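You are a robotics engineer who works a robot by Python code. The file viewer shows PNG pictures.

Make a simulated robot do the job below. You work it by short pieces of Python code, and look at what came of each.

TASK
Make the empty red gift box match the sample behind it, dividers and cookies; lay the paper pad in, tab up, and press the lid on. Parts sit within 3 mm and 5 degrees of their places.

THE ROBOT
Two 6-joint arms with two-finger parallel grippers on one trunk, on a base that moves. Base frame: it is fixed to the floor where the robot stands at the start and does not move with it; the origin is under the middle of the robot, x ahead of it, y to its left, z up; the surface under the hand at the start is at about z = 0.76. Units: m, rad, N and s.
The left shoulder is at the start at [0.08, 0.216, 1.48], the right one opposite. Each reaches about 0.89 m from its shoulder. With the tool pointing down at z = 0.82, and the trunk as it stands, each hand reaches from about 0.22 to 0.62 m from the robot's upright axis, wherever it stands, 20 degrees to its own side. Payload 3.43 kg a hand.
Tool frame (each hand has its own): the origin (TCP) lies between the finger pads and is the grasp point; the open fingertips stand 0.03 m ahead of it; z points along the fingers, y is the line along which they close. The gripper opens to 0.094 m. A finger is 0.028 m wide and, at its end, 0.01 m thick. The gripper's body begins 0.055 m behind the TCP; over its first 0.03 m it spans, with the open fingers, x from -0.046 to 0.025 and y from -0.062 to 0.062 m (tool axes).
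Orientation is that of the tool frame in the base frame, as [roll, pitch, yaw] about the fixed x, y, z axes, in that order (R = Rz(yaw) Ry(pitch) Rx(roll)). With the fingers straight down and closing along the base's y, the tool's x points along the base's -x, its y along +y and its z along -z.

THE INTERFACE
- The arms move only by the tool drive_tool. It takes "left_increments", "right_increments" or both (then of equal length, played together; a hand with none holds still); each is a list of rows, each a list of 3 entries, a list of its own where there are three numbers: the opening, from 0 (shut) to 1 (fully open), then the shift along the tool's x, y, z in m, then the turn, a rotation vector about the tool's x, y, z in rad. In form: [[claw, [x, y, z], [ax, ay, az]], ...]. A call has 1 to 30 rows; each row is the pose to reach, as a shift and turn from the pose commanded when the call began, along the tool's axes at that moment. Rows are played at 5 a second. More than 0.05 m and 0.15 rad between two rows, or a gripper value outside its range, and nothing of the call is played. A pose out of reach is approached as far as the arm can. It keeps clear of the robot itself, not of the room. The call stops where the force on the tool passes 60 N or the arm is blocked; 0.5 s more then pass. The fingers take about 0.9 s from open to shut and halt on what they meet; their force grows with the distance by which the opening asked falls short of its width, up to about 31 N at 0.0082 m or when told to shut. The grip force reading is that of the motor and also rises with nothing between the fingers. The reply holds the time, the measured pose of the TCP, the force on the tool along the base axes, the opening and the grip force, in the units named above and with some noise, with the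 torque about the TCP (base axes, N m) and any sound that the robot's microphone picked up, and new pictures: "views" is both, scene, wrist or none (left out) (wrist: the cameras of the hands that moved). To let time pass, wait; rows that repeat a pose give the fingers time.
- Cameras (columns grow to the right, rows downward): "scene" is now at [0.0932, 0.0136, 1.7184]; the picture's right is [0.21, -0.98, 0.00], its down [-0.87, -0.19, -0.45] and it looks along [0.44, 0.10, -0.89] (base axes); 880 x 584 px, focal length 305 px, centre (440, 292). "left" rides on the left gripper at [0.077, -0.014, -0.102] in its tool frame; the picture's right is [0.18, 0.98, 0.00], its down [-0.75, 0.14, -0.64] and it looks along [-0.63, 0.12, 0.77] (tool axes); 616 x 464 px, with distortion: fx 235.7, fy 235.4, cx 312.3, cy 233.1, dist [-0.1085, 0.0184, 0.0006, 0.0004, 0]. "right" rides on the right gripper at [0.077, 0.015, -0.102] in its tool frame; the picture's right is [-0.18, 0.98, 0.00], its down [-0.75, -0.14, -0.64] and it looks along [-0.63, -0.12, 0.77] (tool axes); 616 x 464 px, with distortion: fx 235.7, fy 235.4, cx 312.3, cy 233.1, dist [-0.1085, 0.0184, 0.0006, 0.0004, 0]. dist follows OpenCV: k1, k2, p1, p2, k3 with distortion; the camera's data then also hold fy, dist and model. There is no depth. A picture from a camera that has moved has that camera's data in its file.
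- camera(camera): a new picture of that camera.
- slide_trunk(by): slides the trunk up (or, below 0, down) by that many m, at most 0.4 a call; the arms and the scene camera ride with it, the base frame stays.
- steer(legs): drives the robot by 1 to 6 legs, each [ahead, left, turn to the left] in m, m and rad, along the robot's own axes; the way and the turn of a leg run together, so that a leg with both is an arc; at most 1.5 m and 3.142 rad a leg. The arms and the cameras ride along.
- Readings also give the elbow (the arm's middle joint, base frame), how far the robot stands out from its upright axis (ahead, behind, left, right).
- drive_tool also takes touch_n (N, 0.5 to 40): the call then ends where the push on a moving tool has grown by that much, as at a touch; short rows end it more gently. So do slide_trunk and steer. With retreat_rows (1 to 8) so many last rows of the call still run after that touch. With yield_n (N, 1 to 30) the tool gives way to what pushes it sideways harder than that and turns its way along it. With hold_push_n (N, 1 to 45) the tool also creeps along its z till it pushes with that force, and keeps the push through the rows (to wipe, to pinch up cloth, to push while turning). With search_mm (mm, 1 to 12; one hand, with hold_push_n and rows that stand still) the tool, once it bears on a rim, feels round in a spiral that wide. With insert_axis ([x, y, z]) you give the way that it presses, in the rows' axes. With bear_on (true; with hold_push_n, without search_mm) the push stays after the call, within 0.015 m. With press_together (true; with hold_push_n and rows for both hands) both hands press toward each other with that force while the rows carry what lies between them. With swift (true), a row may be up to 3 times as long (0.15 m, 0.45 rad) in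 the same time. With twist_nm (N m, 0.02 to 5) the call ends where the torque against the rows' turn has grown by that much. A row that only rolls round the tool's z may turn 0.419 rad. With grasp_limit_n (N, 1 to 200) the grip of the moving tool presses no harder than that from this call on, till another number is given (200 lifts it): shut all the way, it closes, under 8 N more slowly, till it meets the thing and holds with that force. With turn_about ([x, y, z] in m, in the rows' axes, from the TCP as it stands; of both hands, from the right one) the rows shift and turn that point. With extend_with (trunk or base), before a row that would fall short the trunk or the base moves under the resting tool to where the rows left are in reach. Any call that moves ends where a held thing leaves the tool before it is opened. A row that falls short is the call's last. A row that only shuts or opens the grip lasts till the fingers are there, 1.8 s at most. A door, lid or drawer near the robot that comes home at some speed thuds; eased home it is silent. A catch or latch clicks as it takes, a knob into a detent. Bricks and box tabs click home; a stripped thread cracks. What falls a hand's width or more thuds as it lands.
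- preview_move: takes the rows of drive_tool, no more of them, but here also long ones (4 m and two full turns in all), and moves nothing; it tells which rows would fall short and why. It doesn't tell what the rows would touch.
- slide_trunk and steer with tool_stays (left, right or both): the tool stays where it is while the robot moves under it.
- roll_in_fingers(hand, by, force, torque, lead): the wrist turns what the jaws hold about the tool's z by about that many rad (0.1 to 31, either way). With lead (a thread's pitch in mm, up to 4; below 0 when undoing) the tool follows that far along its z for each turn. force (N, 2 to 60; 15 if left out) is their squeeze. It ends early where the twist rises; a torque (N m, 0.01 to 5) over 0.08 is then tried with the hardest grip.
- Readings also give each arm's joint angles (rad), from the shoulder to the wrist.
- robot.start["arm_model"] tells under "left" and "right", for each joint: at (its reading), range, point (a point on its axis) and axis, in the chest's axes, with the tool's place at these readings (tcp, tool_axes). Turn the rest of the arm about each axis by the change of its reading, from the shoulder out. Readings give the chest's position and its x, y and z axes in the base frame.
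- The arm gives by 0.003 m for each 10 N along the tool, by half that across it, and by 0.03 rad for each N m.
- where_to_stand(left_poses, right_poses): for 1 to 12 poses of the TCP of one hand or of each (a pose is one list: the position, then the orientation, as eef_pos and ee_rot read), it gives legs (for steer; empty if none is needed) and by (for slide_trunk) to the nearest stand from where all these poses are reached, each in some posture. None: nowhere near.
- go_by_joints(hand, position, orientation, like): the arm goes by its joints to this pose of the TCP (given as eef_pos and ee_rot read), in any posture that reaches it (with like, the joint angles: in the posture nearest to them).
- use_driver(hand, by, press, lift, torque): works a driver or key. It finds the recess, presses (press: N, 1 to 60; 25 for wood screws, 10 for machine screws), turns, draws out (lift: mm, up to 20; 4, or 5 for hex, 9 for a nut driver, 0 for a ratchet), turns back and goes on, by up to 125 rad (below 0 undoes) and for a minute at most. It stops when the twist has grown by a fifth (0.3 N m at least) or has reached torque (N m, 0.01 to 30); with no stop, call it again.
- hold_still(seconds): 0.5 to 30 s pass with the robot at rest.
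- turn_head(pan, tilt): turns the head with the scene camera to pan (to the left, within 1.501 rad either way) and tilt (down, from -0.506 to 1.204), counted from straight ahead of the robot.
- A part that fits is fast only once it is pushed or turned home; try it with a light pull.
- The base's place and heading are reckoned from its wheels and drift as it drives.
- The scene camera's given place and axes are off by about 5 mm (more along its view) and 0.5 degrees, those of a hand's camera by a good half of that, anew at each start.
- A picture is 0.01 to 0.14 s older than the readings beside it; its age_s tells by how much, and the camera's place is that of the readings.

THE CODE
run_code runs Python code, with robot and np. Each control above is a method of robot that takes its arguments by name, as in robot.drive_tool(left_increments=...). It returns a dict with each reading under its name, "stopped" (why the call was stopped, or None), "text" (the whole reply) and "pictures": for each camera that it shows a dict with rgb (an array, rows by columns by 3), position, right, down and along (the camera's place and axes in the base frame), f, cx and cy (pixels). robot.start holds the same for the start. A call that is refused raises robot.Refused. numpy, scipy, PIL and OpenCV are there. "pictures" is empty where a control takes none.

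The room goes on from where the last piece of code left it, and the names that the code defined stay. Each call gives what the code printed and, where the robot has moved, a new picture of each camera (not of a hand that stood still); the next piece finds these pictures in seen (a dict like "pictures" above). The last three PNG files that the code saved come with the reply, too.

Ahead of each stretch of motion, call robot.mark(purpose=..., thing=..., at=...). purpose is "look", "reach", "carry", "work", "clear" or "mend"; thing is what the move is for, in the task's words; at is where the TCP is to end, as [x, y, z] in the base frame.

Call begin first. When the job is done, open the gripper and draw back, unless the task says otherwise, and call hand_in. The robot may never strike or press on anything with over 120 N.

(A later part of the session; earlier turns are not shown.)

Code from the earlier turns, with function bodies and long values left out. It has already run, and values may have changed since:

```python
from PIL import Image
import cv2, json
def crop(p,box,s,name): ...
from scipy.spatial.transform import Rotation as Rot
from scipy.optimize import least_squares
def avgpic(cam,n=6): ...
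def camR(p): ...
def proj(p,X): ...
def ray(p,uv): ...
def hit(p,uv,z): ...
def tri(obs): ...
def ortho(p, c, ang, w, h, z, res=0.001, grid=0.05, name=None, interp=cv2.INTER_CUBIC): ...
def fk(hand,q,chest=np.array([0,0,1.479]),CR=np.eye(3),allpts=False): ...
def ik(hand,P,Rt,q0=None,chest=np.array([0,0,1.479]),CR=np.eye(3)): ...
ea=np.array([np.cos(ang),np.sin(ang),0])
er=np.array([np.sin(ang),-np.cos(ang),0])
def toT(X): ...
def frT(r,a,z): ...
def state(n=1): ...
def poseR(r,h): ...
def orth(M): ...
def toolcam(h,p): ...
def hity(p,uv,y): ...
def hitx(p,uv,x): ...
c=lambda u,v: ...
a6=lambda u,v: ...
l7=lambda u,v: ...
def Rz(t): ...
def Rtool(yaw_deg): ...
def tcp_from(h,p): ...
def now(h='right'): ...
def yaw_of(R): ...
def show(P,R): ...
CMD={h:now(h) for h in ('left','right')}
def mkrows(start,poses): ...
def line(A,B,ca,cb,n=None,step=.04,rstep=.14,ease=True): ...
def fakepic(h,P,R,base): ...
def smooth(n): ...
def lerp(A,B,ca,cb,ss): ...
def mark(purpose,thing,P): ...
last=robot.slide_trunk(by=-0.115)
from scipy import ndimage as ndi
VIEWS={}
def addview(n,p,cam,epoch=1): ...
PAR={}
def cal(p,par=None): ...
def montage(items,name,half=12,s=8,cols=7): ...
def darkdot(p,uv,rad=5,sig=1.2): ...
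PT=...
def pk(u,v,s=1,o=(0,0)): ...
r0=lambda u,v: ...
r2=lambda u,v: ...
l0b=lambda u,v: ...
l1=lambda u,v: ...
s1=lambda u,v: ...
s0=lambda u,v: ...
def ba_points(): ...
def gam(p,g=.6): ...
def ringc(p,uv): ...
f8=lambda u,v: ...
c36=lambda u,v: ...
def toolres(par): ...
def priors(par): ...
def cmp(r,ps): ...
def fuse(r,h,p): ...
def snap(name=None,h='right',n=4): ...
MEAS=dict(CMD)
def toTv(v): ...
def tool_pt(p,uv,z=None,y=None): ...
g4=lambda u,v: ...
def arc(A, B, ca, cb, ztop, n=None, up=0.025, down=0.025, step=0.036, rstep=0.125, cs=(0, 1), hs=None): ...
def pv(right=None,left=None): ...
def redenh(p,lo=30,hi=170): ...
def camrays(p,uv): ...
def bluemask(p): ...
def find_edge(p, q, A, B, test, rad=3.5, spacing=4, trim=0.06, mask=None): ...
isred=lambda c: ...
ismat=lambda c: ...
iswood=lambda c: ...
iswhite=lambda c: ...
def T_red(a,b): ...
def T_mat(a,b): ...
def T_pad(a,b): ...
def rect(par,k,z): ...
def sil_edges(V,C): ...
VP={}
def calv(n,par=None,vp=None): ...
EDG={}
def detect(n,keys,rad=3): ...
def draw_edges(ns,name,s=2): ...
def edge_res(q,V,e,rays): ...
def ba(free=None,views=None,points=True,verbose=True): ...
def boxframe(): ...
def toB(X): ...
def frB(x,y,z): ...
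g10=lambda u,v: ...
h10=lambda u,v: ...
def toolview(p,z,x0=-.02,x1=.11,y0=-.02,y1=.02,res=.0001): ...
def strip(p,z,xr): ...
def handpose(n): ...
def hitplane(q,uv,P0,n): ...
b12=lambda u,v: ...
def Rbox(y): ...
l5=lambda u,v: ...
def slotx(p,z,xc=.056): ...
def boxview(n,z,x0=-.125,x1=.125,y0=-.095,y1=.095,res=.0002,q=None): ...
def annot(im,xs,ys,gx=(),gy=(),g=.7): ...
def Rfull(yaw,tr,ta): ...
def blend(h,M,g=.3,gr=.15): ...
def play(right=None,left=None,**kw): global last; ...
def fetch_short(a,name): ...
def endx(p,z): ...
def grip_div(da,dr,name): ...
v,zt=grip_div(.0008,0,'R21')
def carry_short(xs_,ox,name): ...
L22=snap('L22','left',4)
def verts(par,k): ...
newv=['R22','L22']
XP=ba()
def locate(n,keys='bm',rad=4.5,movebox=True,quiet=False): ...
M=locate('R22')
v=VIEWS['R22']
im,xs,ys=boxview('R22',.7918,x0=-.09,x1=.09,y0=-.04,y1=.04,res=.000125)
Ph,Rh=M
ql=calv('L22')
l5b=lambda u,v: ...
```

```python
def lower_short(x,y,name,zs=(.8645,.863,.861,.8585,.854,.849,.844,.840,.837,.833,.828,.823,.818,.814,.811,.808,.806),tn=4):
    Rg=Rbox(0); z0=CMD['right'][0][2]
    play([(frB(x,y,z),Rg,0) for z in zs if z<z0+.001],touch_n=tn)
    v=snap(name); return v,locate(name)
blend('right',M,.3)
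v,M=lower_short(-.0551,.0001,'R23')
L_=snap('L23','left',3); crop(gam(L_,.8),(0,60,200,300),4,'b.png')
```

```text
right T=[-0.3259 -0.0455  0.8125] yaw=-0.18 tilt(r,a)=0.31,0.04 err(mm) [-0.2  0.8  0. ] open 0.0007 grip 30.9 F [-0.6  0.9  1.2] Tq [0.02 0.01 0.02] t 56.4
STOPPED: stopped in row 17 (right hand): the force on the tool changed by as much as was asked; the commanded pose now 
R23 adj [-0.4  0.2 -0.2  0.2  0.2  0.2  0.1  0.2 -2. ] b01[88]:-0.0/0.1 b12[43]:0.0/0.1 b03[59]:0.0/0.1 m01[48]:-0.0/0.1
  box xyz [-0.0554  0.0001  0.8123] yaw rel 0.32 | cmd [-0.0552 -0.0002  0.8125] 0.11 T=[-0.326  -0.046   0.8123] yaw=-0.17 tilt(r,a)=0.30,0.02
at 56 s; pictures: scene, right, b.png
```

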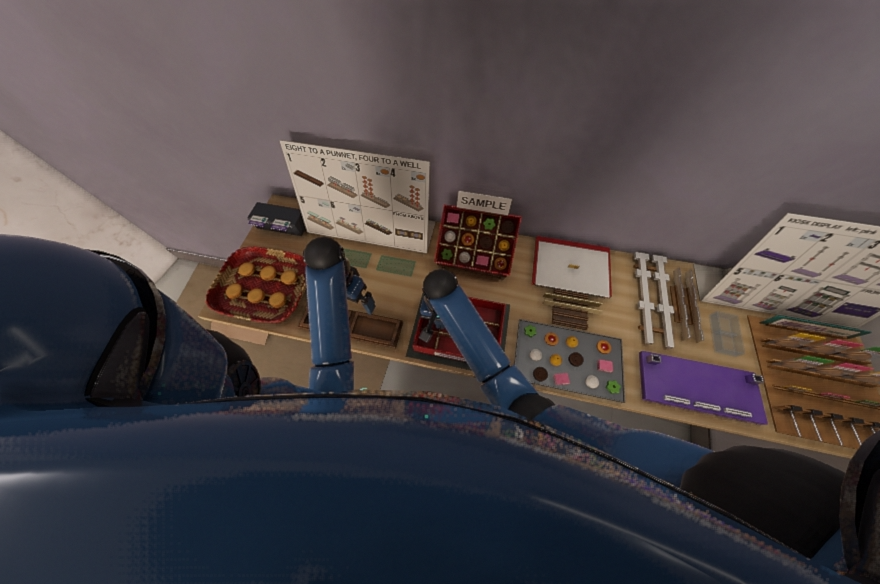

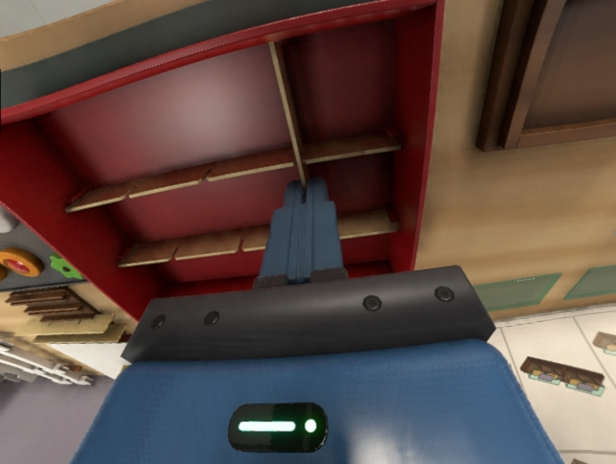

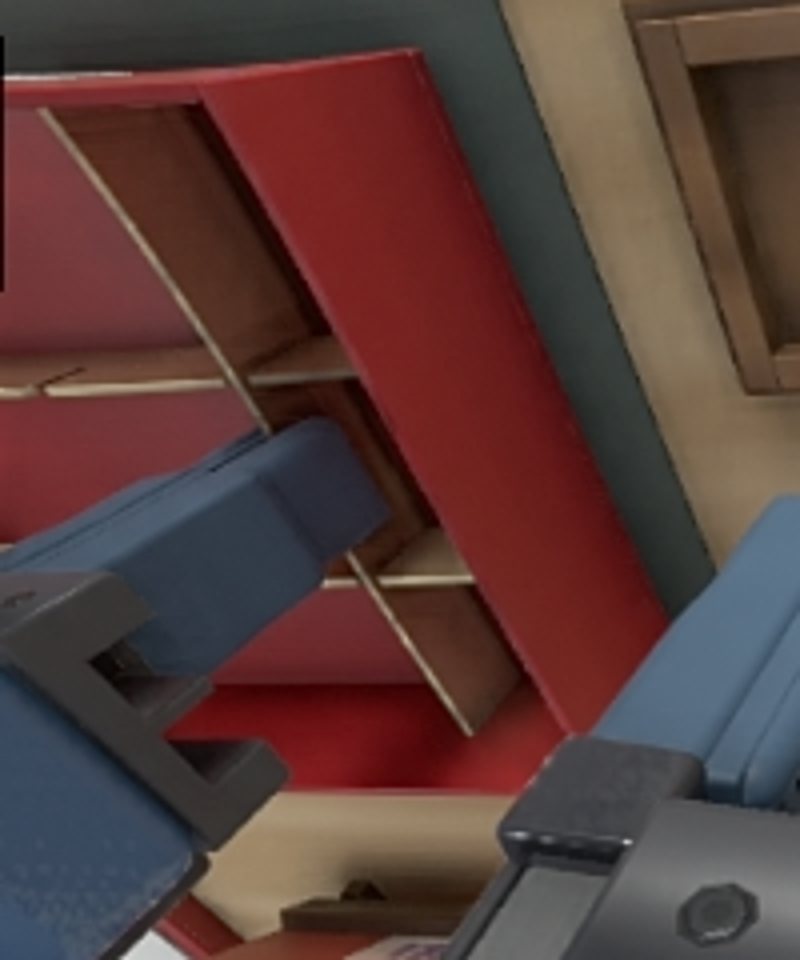

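```python
blend('right',M,.4)
v=fetch_short(.0845,'R24')
```

```text
right T=[0.0422 0.082  0.8296] yaw=89.84 tilt(r,a)=0.10,-0.09 err(mm) [ 1.9 -2.5 -1.4] open 0.0119 grip 0.0 F [ 0.2  0.2 -0.6] Tq [ 0.02  0.02 -0.01] t 61.3
0.025 [(-3.6, 105), (1.0, -67)]
0.05 [(-3.5, 118), (1.0, -81)]
0.075 [(-3.4, 63), (1.5, -53)]
end (0.08079999999999968, -0.0020000000000000035, 4.503039604583653)
at 61 s; pictures: scene, right
```

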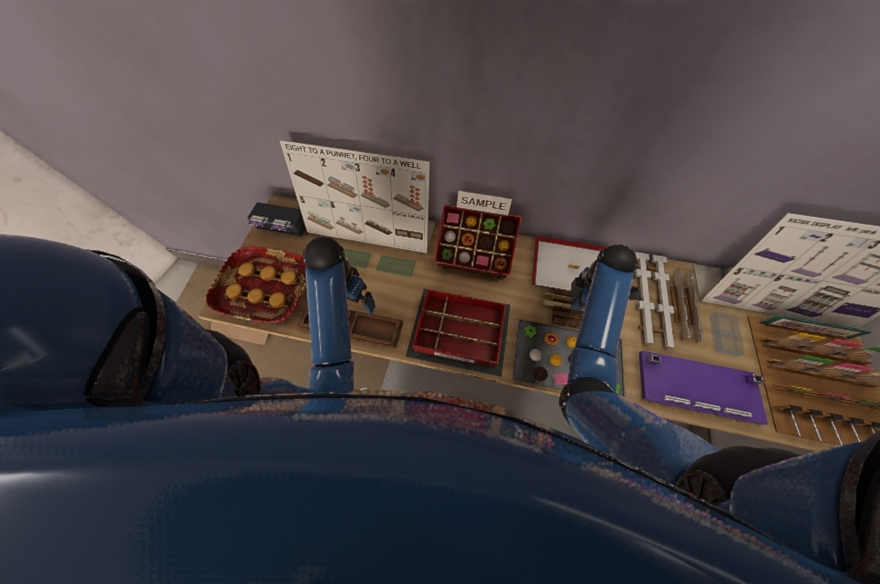

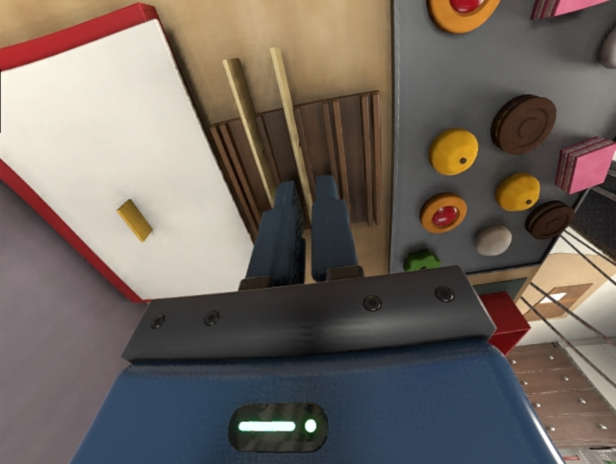

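```python
v,zt=grip_div(.0005,-.0002,'R25')
assert last['stopped'] is None and last['right_opening']<.004
ox=endx(v,zt)[0]-.0822; print('ox',ox)
v,M=carry_short(.0002,ox,'R26')
print('end',endx(v,zt))
for o_ in strip(v,zt,[.025,.05,.075]): print(o_[0],[(float(a),b) for a,b in o_[1] if abs(b)>40])
im,xs,ys=boxview('R26',.7918,x0=-.09,x1=.09,y0=-.04,y1=.04,res=.000125); Image.fromarray(annot(im,xs,ys,(-.056,0,.056),(-.028,.028))).save('a.png')
```

```text
right T=[0.0403 0.0838 0.8104] yaw=89.73 tilt(r,a)=0.17,0.23 err(mm) [ 0.2 -1.2 -0.6] open 0.0011 grip 31.3 F [-0.   3.5  0.2] Tq [ 0.16 -0.02 -0.01] t 63.6
{'right_mean force': [2.89, -0.93, 0.22]}
0.025 [(-0.7, 106), (1.4, -43), (3.4, -65)]
0.05 [(-0.7, 124), (3.4, -121)]
0.075 [(-0.6, 69), (3.9, -68)]
zt 0.017353588951145027 end (0.08249999999999973, 0.000599999999999992, 4.909189121488986)
ox 0.00029999999999973104
right T=[-0.2677 -0.045   0.8646] yaw=-0.67 tilt(r,a)=-0.10,0.07 err(mm) [ 2.3  1.3 -1.4] open 0.0011 grip 31.5 F [0.4 0.5 0.3] Tq [ 0.   -0.01  0.  ] t 67.6
R26 adj [-0.5  0.2  0.   0.4  0.6 -0.2  0.1 -0.1  0.5] b01[74]:0.0/0.2 b12[49]:-0.0/0.1 b23[32]:0.1/0.2 b03[58]:0.0/0.1 m01[34]:-0.0/0.1
  box xyz [0.0027 0.0011 0.8645] yaw rel -0.22 | cmd [0.0004 0.0004 0.866 ] -0.03 T=[-0.2678 -0.0456  0.8645] yaw=-0.68 tilt(r,a)=-0.11,0.03
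end (0.08269999999999973, 0.000299999999999993, 13.276521997239618)
0.025 [(-0.8, 68), (4.1, -58)]
0.05 [(-0.8, 126), (4.1, -100)]
0.075 [(-0.8, 111), (1.2, -43), (4.0, -75)]
at 68 s; pictures: scene, right, a.png
```

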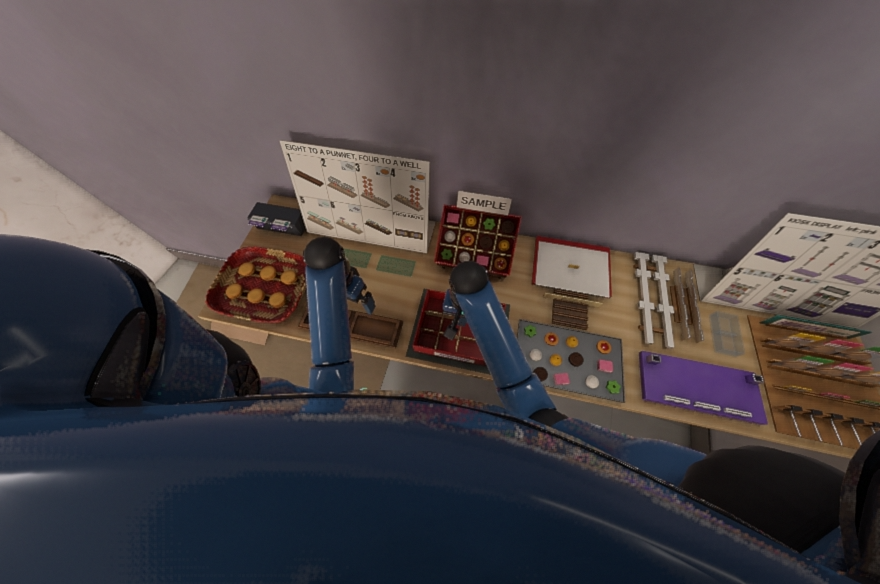

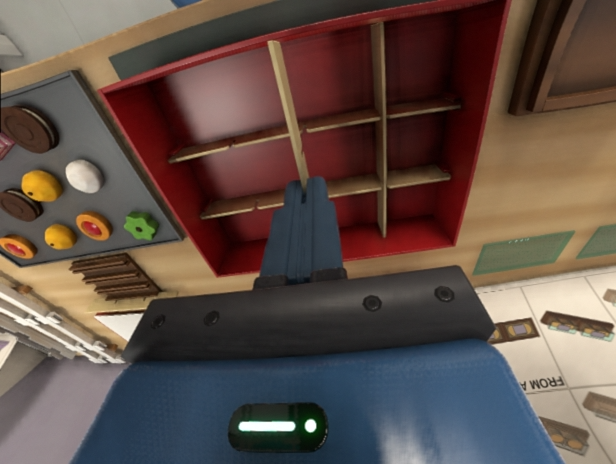

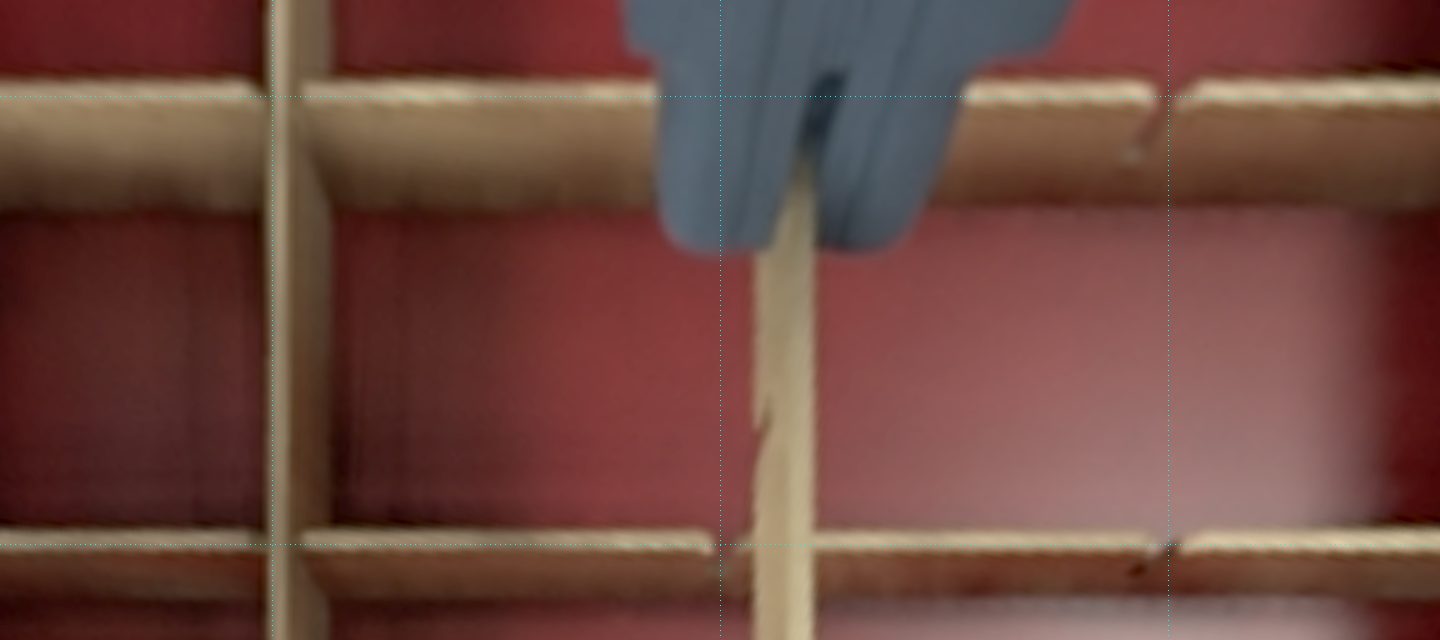

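```python
blend('right',M,.3)
v,M=lower_short(.0006,.0004,'R27',zs=(.8645,.863,.8615,.8595,.857,.853,.848,.843,.839,.835,.831,.826,.821,.816,.812,.809,.806,.804))
```

```text
right T=[-0.2704 -0.0456  0.8102] yaw=-0.67 tilt(r,a)=-0.18,-0.09 err(mm) [-0.5  0.6  0. ] open 0.0011 grip 31.3 F [0.  0.8 1.3] Tq [-0.07  0.02  0.01] t 71.6
STOPPED: stopped in row 18 (right hand): the force on the tool changed by as much as was asked; the commanded pose now 
R27 adj [-0.1 -0.1 -0.5 -0.1  0.1  0.1 -0.2  0.3 -1.1] b01[81]:-0.0/0.2 b12[53]:0.0/0.2 b03[63]:0.0/0.2 m01[34]:0.0/0.1
  box xyz [0.0004 0.0007 0.8097] yaw rel -0.15 | cmd [0.0008 0.0001 0.8102] 0.06 T=[-0.2702 -0.0457  0.8097] yaw=-0.67 tilt(r,a)=-0.17,-0.09
at 72 s; pictures: scene, right
```

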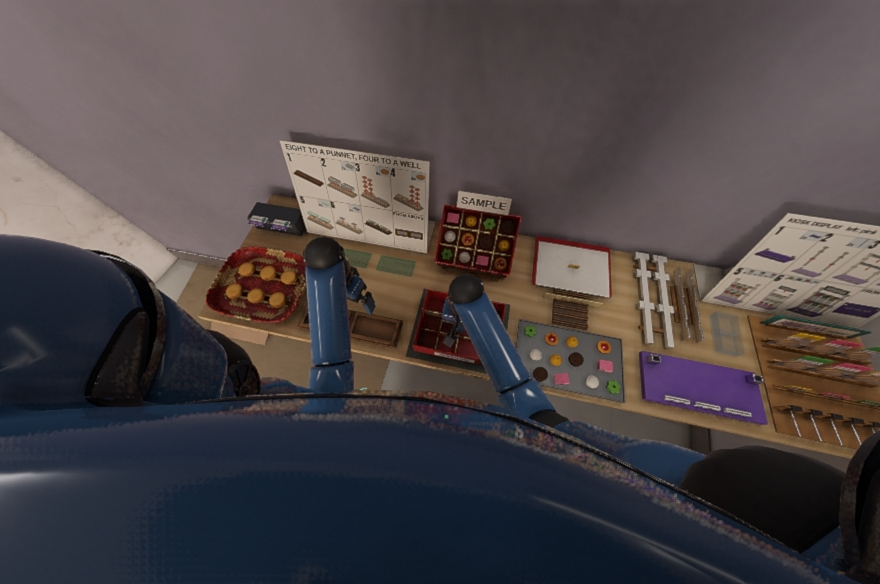

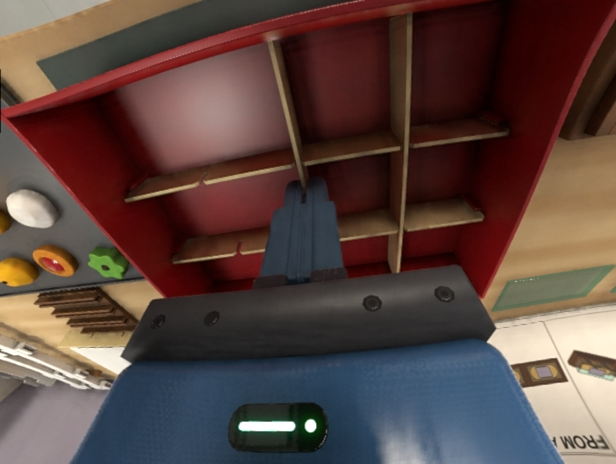

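```python
blend('right',M,.4)
v=fetch_short(.1085,'R28')
```

```text
right T=[0.041  0.1073 0.8306] yaw=89.93 tilt(r,a)=-0.06,-0.22 err(mm) [ 0.7 -1.2 -0.4] open 0.0117 grip 0.0 F [ 0.3 -0.2  0.7] Tq [ 0.   -0.03  0.02] t 76.5
0.025 [(-2.4, 101), (2.0, -74)]
0.05 [(-2.2, 106), (2.0, -88)]
0.075 [(-2.1, 75), (2.4, -48)]
end (0.08219999999999972, -0.0008000000000000056, 4.548354541361335)
at 77 s; pictures: scene, right
```

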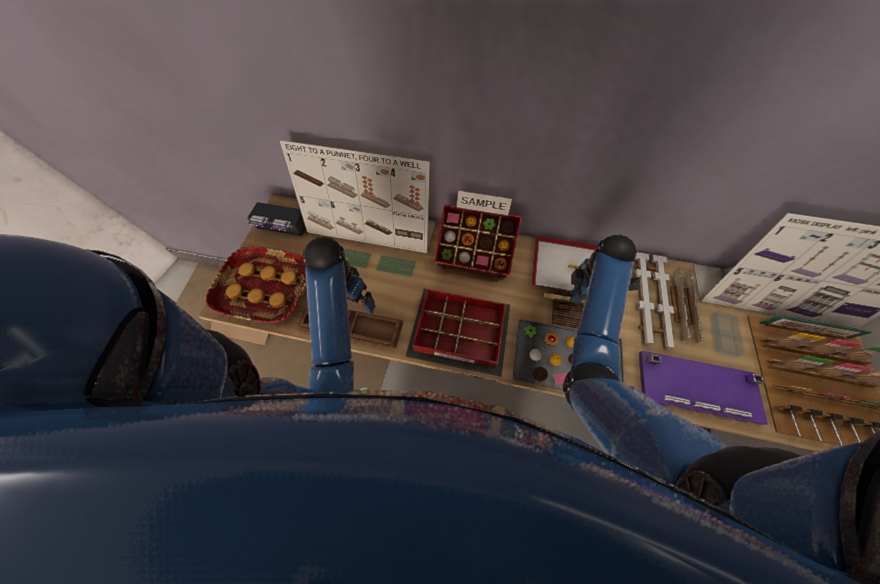

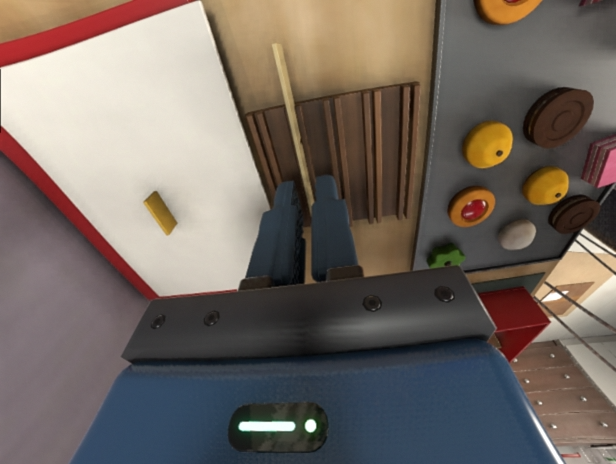

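```python
v,zt=grip_div(.0003,.0002,'R29')
assert last['stopped'] is None and last['right_opening']<.004
ox=endx(v,zt)[0]-.0822; print('ox',ox)
v,M=carry_short(.0563,ox,'R30')
print('end',endx(v,zt))
for o_ in strip(v,zt,[.025,.05,.075]): print(o_[0],[(float(a),b) for a,b in o_[1] if abs(b)>40])
im,xs,ys=boxview('R30',.7918,x0=-.09,x1=.09,y0=-.04,y1=.04,res=.000125); Image.fromarray(annot(im,xs,ys,(-.056,0,.056),(-.028,.028))).save('a.png')
```

```text
right T=[0.0408 0.1096 0.8125] yaw=89.80 tilt(r,a)=-0.11,0.02 err(mm) [0.3 0.8 1.5] open 0.0009 grip 30.9 F [-0.  -0.2  2.2] Tq [-0.01 -0.02 -0.03] t 78.6
{'right_mean force': [-0.18, -0.18, 0.14]}
0.025 [(-0.8, 101), (3.9, -63)]
0.05 [(-0.8, 114), (3.9, -92)]
0.075 [(-0.7, 65), (4.0, -54)]
zt 0.01945843988804563 end (0.0815999999999997, 0.0006999999999999923, 4.166630794688186)
ox -0.0006000000000002947
right T=[-0.2154 -0.0489  0.8658] yaw=-0.63 tilt(r,a)=0.21,-0.00 err(mm) [-1.4 -1.4 -0.2] open 0.0009 grip 30.8 F [ 0.4  0.7 -1.2] Tq [0.01 0.01 0.01] t 82.6
R30 adj [-0.5 -0.  -0.5  0.2  0.4 -0.  -0.3 -0.1 -0.4] b01[67]:0.0/0.1 b12[31]:-0.0/0.1 b23[39]:0.1/0.2 b03[57]:0.0/0.1 m01[24]:-0.0/0.1
  box xyz [ 0.0557 -0.0024  0.8653] yaw rel -0.08 | cmd [ 0.0569 -0.0004  0.866 ] 0.03 T=[-0.2153 -0.0494  0.8653] yaw=-0.63 tilt(r,a)=0.21,-0.03
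end (0.0817999999999997, 0.000299999999999993, 11.144319793240753)
0.025 [(-0.8, 53), (4.1, -53)]
0.05 [(-0.7, 98), (4.0, -63)]
0.075 [(-0.8, 106), (1.2, -50), (4.0, -65)]
at 83 s; pictures: scene, right, a.png
```

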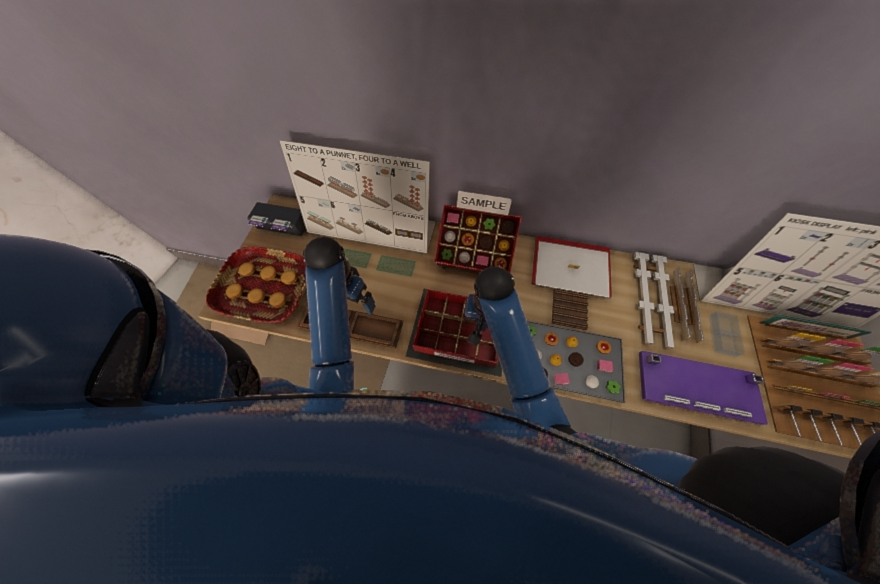

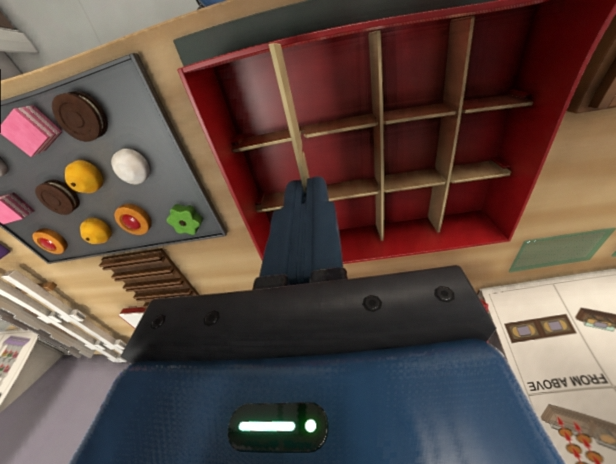

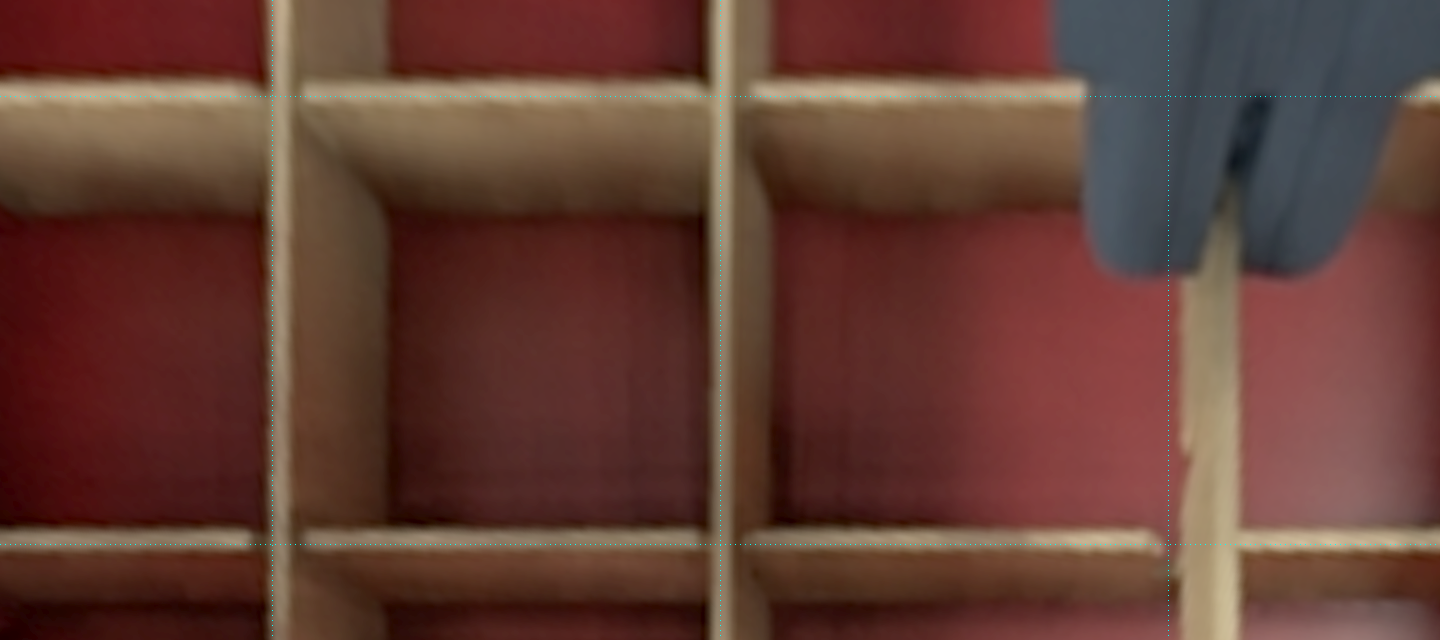

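```python
blend('right',M,.3)
v,M=lower_short(.0563,-.0004,'R31')
```

```text
right T=[-0.2153 -0.0473  0.8234] yaw=-0.54 tilt(r,a)=0.18,-0.04 err(mm) [-0.6  0.2  0. ] open 0.0009 grip 31.4 F [-0.2  0.7  0.4] Tq [0.02 0.02 0.02] t 85.8
STOPPED: stopped in row 14 (right hand): the force on the tool changed by as much as was asked; the commanded pose now 
R31 adj [-0.3  0.1 -0.6  0.1  0.1 -0.   0.   0.1  1.2] b01[58]:-0.0/0.1 b12[51]:0.0/0.1 b23[6]:-0.1/0.1 b03[28]:-0.0/0.1 m01[15]:-0.0/0.1
  box xyz [ 0.0556 -0.0007  0.8229] yaw rel -0.06 | cmd [ 0.0563 -0.0006  0.8234] -0.07 T=[-0.2153 -0.0476  0.8229] yaw=-0.54 tilt(r,a)=0.17,-0.05
at 86 s; pictures: scene, right
```

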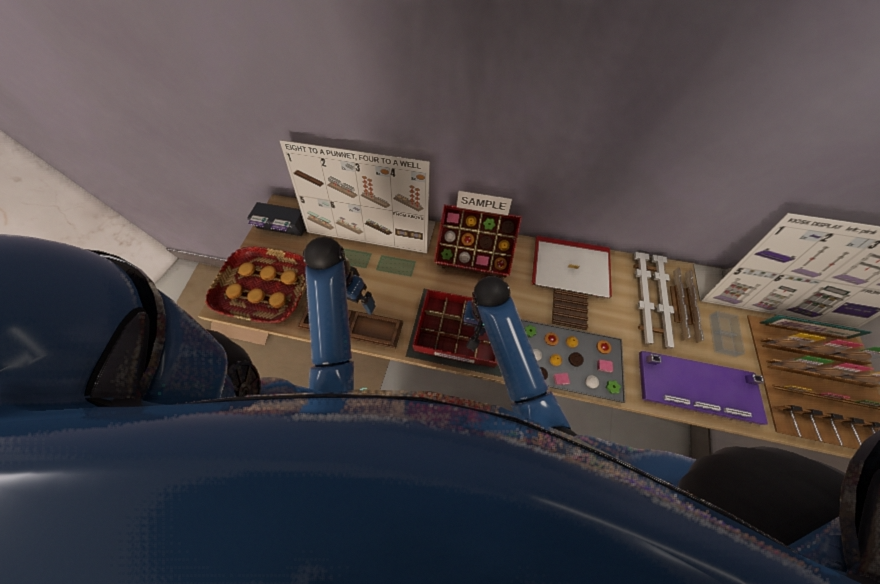

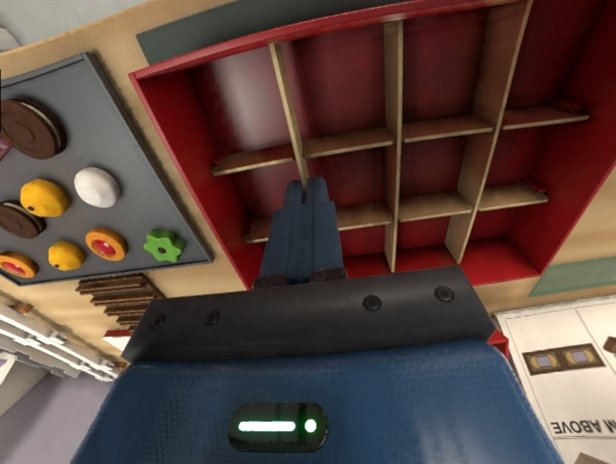

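```python
P,R=CMD['right']; o,u,w=boxframe()
rows=[(P+w*d+u*d*.3,R,0) for d in (.0002,.0004,.0006)]; rows+=[rows[-1]]*9
mark('work','short divider',frB(.056,0,.812))
play(rows,hold_push_n=4)
v=snap('R32'); M=locate('R32')
```

```text
right T=[-0.2153 -0.0469  0.8122] yaw=-0.53 tilt(r,a)=0.14,0.08 err(mm) [-0.8 -0.1  0. ] open 0.0009 grip 31.3 F [0.3 0.8 5.3] Tq [-0.1  0.   0. ] t 88.3
{'right_mean force': [-0.03, -0.12, 0.51]}
R32 adj [-0.1  0.1 -0.4 -0.   0.3 -0.1  0.1  0.  -0.1] b01[55]:0.0/0.1 b12[51]:0.0/0.1 b23[7]:0.0/0.1 b03[21]:-0.0/0.1 m01[12]:-0.0/0.1
  box xyz [ 0.0555 -0.0003  0.8119] yaw rel -0.05 | cmd [0.0563 0.     0.8122] -0.07 T=[-0.2153 -0.0471  0.8119] yaw=-0.54 tilt(r,a)=0.15,0.06
at 88 s; pictures: scene, right
```

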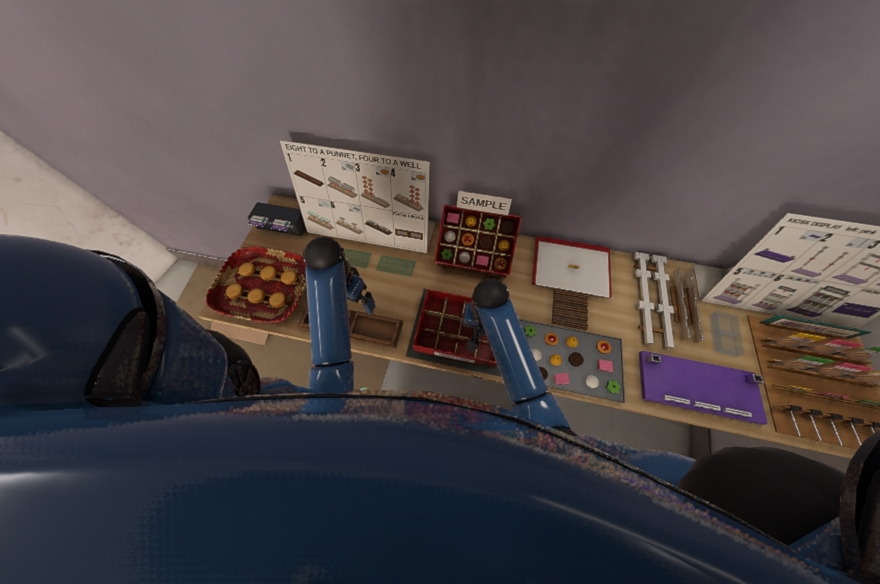

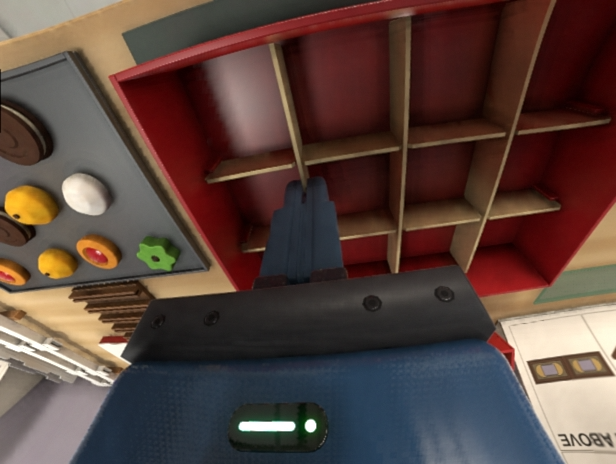

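```python
blend('right',M,.4)
def tview(n,r0,a0,z,w=.07,res=.00035,h=None):
    q=calv(n); h=h or w; xs=np.arange(-w/2,w/2,res); ys=np.arange(h/2,-h/2,-res)
    X=frT(r0,a0,z)+xs[None,:,None]*er+ys[:,None,None]*ea
    uv=proj(q,X).astype(np.float32); im=cv2.remap(VIEWS[n]['rgb'],uv[...,0],uv[...,1],cv2.INTER_CUBIC)
    cc=(X-q['position'])@camR(q).T; im[(cc[...,2]<=0)|(np.hypot(cc[...,0],cc[...,1])>2.1*cc[...,2])]=0
    return im
ims=[tview(n,.04,-.068,.775,.31,.00045,.19) for n in ('R0','L0','R2','R30')]
Image.fromarray(gam({'rgb':np.vstack([np.hstack(ims[:2]),np.hstack(ims[2:])])},.8)['rgb']).save('a.png')
crop(gam(VIEWS['R32'],.8),(0,85,200,300),6,'b.png')
crop(gam(VIEWS['R14'],.8),(450,60,616,300),5,'c.png')
```

```text
at 88 s; pictures: a.png, b.png, c.png
```

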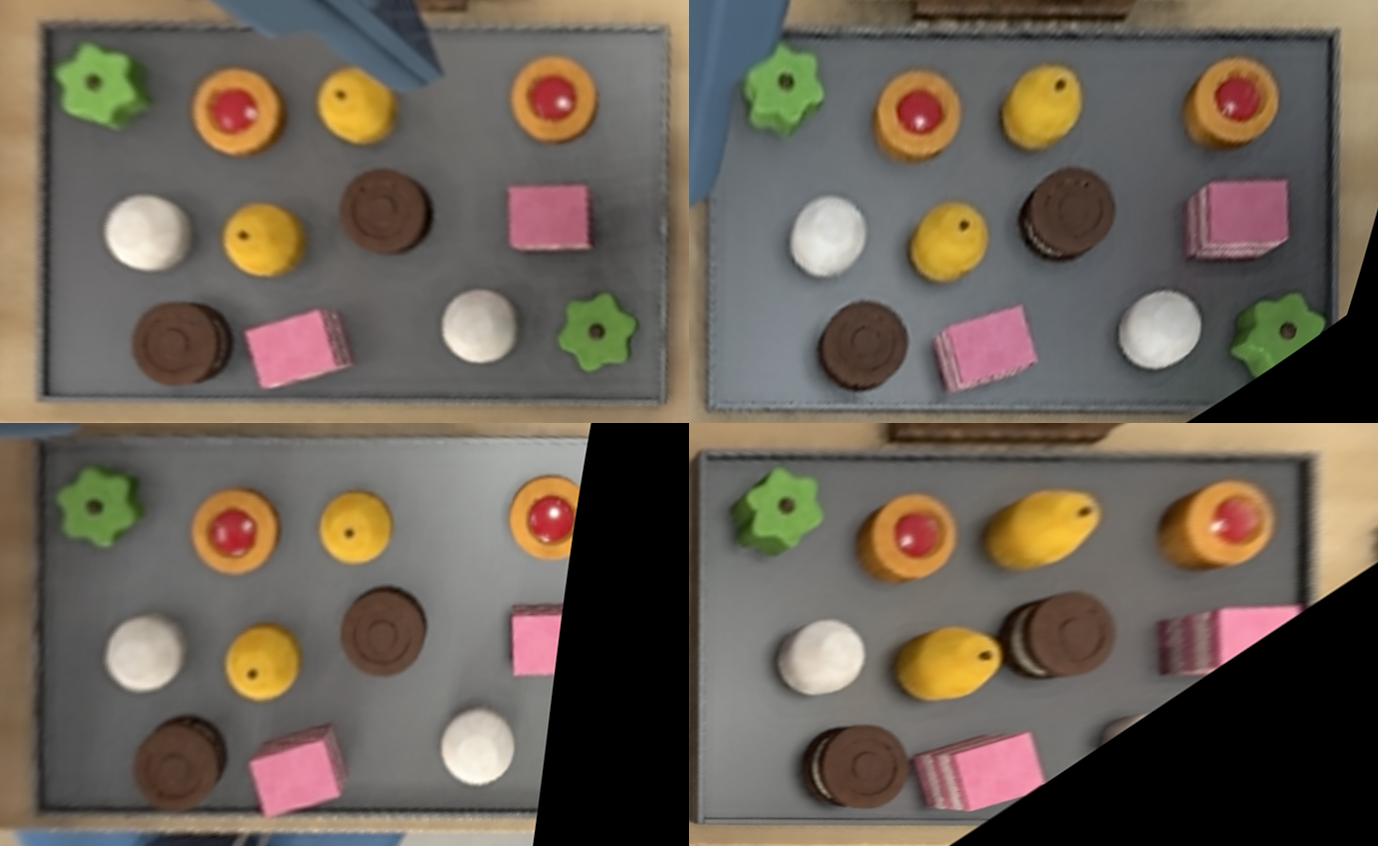

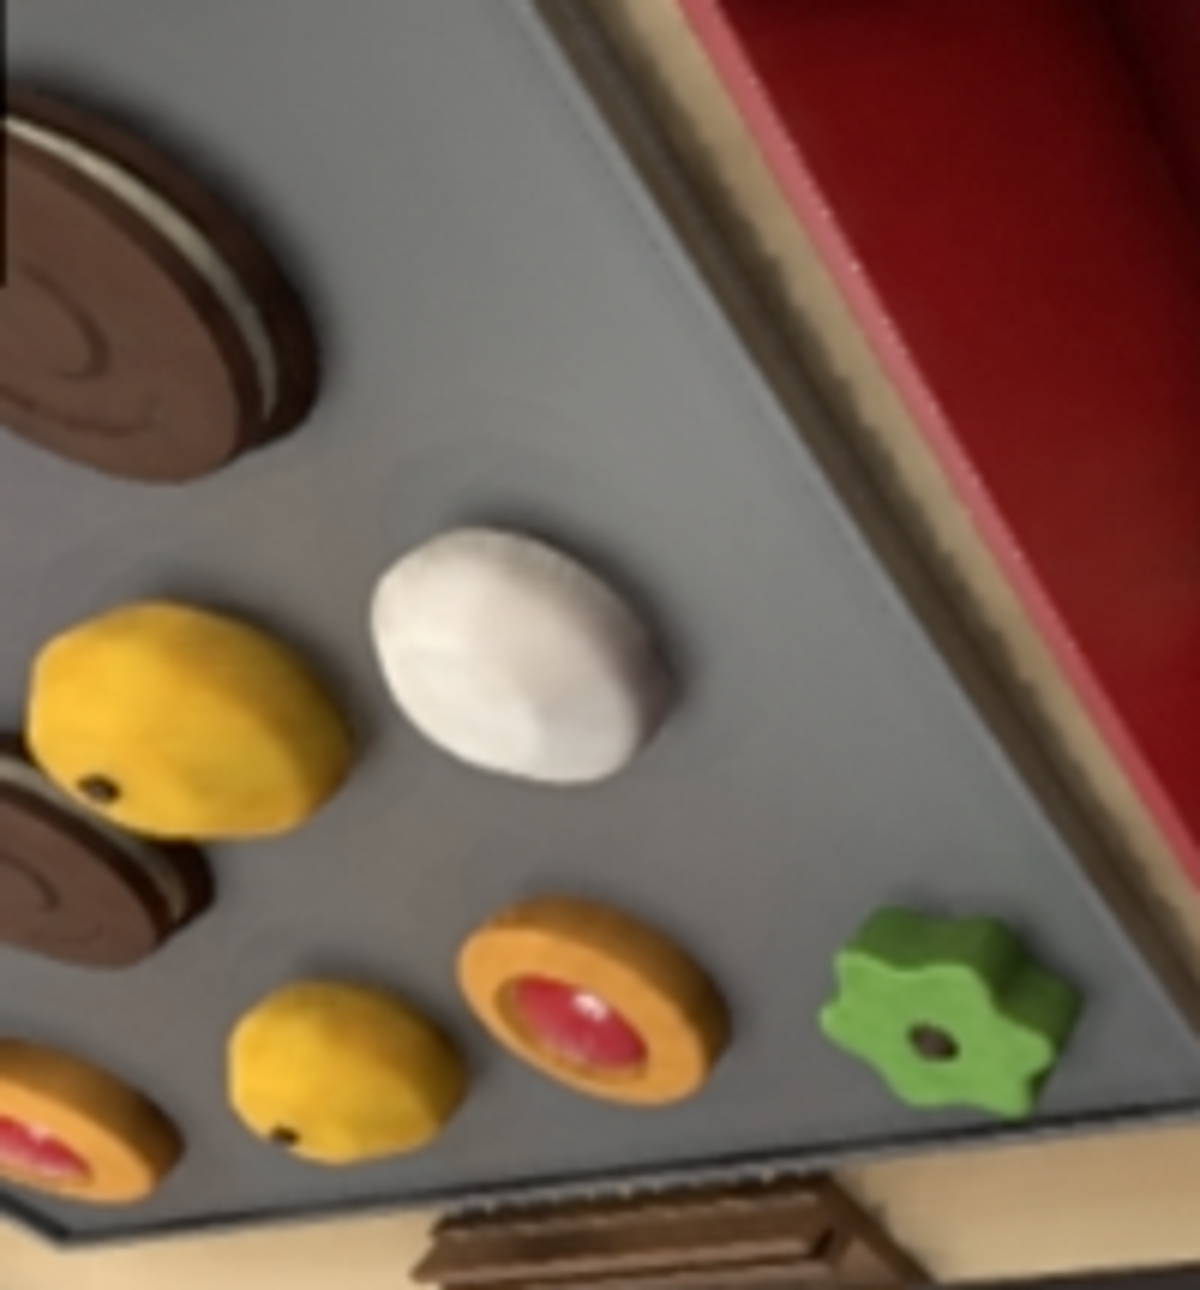

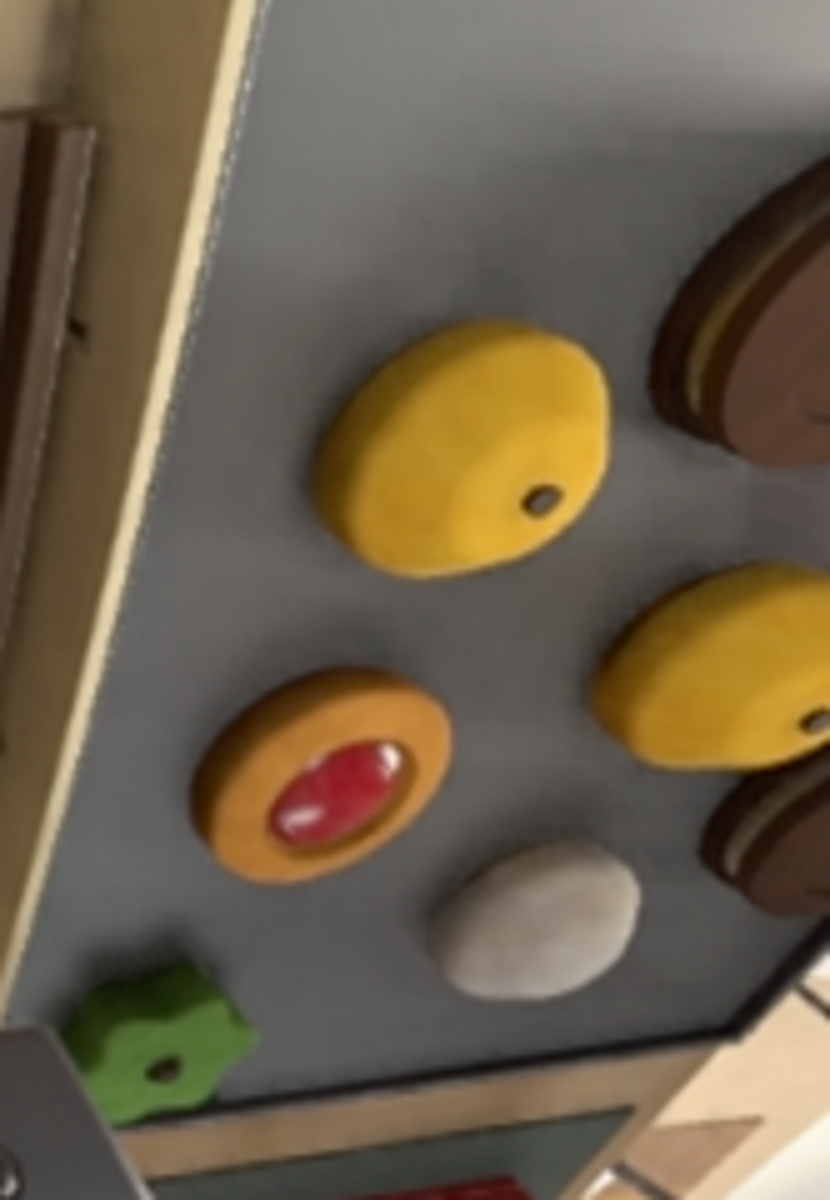

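```python
def px2T(u,v): return .04+(u-344.5)*.00045, -.068-(v-211.5)*.00045
CK={'G2':px2T(95,84),'J2':px2T(235,109),'Y1':px2T(355,104),'J1':px2T(553,98),'W2':px2T(147,231),'Y2':px2T(263,239),'B1':px2T(384,210),'P1':px2T(548,218),'B2':px2T(178,343),'P2':px2T(294,349),'W1':px2T(479,326),'G1':px2T(597,331)}
def score(rgb,kind):
    g=rgb.astype(np.float32); r,gg,b=g[...,0],g[...,1],g[...,2]; s=r+gg+b+20
    if kind in 'YJ': return (r-b)/s*3          # ~1 inside
    if kind=='G': return (gg-.5*(r+b))/s*3*1.7
    if kind=='P': return (r-gg)/s*3*2.2
    if kind=='B': return (r-b)/s*3*2.6
def outline(n,k,c,z=.772,R=.034,nang=72):
    q=calv(n); p=VIEWS[n]; c0=proj(q,frT(c[0],c[1],z)); m=bluemask(p)
    if not(5<c0[0]<611 and 5<c0[1]<300): return np.zeros((0,2))
    img=p['rgb'].astype(np.float32); out=[]
    for th in np.linspace(0,2*np.pi,nang,endpoint=False):
        rr=np.arange(.010,R,.0002); uv=proj(q,frT(c[0],c[1],z)+rr[:,None]*(np.cos(th)*er+np.sin(th)*ea)).astype(np.float32)
        ok=(uv[:,0]>3)&(uv[:,0]<613)&(uv[:,1]>2)&(uv[:,1]<400)
        if not ok.all(): uv=uv[:np.argmin(ok)]
        if len(uv)<25: continue
        pr=cv2.remap(img,uv[None,:,0],uv[None,:,1],cv2.INTER_LINEAR)[0]
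        if k[0]=='W': s=np.log(pr.mean(1)+5)
        elif k[0]=='B': s=-np.log(pr[:,2]+8)
        else: s=score(pr,k[0])
        d=ndi.gaussian_filter1d(s,3,order=1); j=d.argmin()
        if j<4 or j>len(s)-10: continue
        o=pr[min(j+12,len(s)-1)]
        if o.max()>1.3*o.min()+4: continue
        out.append(uv[j])
    return np.array(out).reshape(-1,2)
CV=['R0','L0','R1','R2','R3','R4','R13','R20','R21','R22','R24','R26','R28','R30','R31','R32']
def rays_of(n,uv):
    q=calv(n); d=camrays(VIEWS[n],uv)@camR(q); return toT(q['position']),np.stack([d@er,d@ea,d[:,2]],1)
OUT={k:{n:outline(n,k,c) for n in CV} for k,c in CK.items()}
ZB=.7635
def fit_round(k):
    C=[];D=[]
    for n,uv in OUT[k].items():
        if len(uv)>25: c,d=rays_of(n,uv); C+=[c]*len(d); D+=list(d)
    C=np.array(C); D=np.array(D); zs=np.linspace(0,1,41)
    def f(x):
        if k[0] in 'BJ': z=x[3]+zs*(x[4]-x[3]); rho=np.full(41,x[2])
        else: z=x[3]+zs*(x[4]-x[3]); rho=np.interp(zs,np.linspace(0,1,6),np.r_[x[2],x[5:]])
        t=(z[None]-C[:,2:3])/D[:,2:3]; X=C[:,None,:2]+t[...,None]*D[:,None,:2]
        e=(np.linalg.norm(X-x[:2],axis=2)-rho).min(1)*np.sqrt(np.abs(D[:,2])/np.linalg.norm(D,axis=1))
        return np.r_[e/.0004,(x[3]-ZB)/.0003]
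    x0=np.r_[CK[k],.017,ZB,dict(B=.778,J=.774,W=.781,Y=.786)[k[0]]]
    if k[0] in 'WY': x0=np.r_[x0,.0165,.016,.014,.011,.005]
    s=least_squares(f,x0,x_scale=1e-3,loss='cauchy'); print(k,len(D),np.round(s.x*1e3,1),'mad',np.median(np.abs(s.fun))*.4); return s.x
FIT={k:fit_round(k) for k in CK if k[0] in 'BJWY'}
```

```text
J2 1102 [-10.7 -22.1  18.8 766.1 773.4] mad 0.30385353905287155
Y1 1056 [ 44.8 -20.1  13.5 764.3 785.9  15.8  16.4  15.7  12.6   5.1] mad 0.18571741341972053
J1 391 [133.1 -16.1  19.  767.  773.8] mad 0.25610144169671223
W2 952 [-51.8 -77.6  15.8 766.7 785.   16.   16.4  12.9   8.8   0.5] mad 0.25834100700016316
Y2 1010 [  2.5 -81.3  14.7 765.8 789.2  16.2  16.4  14.3  10.3   0.2] mad 0.2693903462974489
B1 858 [ 57.  -67.8  18.7 765.4 775.7] mad 0.19092433816354795
B2 760 [ -35.8 -127.6   18.6  765.6  776. ] mad 0.2132521017092228
W1 375 [  99.8 -119.7   -7.4  771.6  776.6   16.5   15.    16.1   11.1    5. ] mad 0.1837364697748981
at 88 s; pictures: none, as the robot has not moved
```

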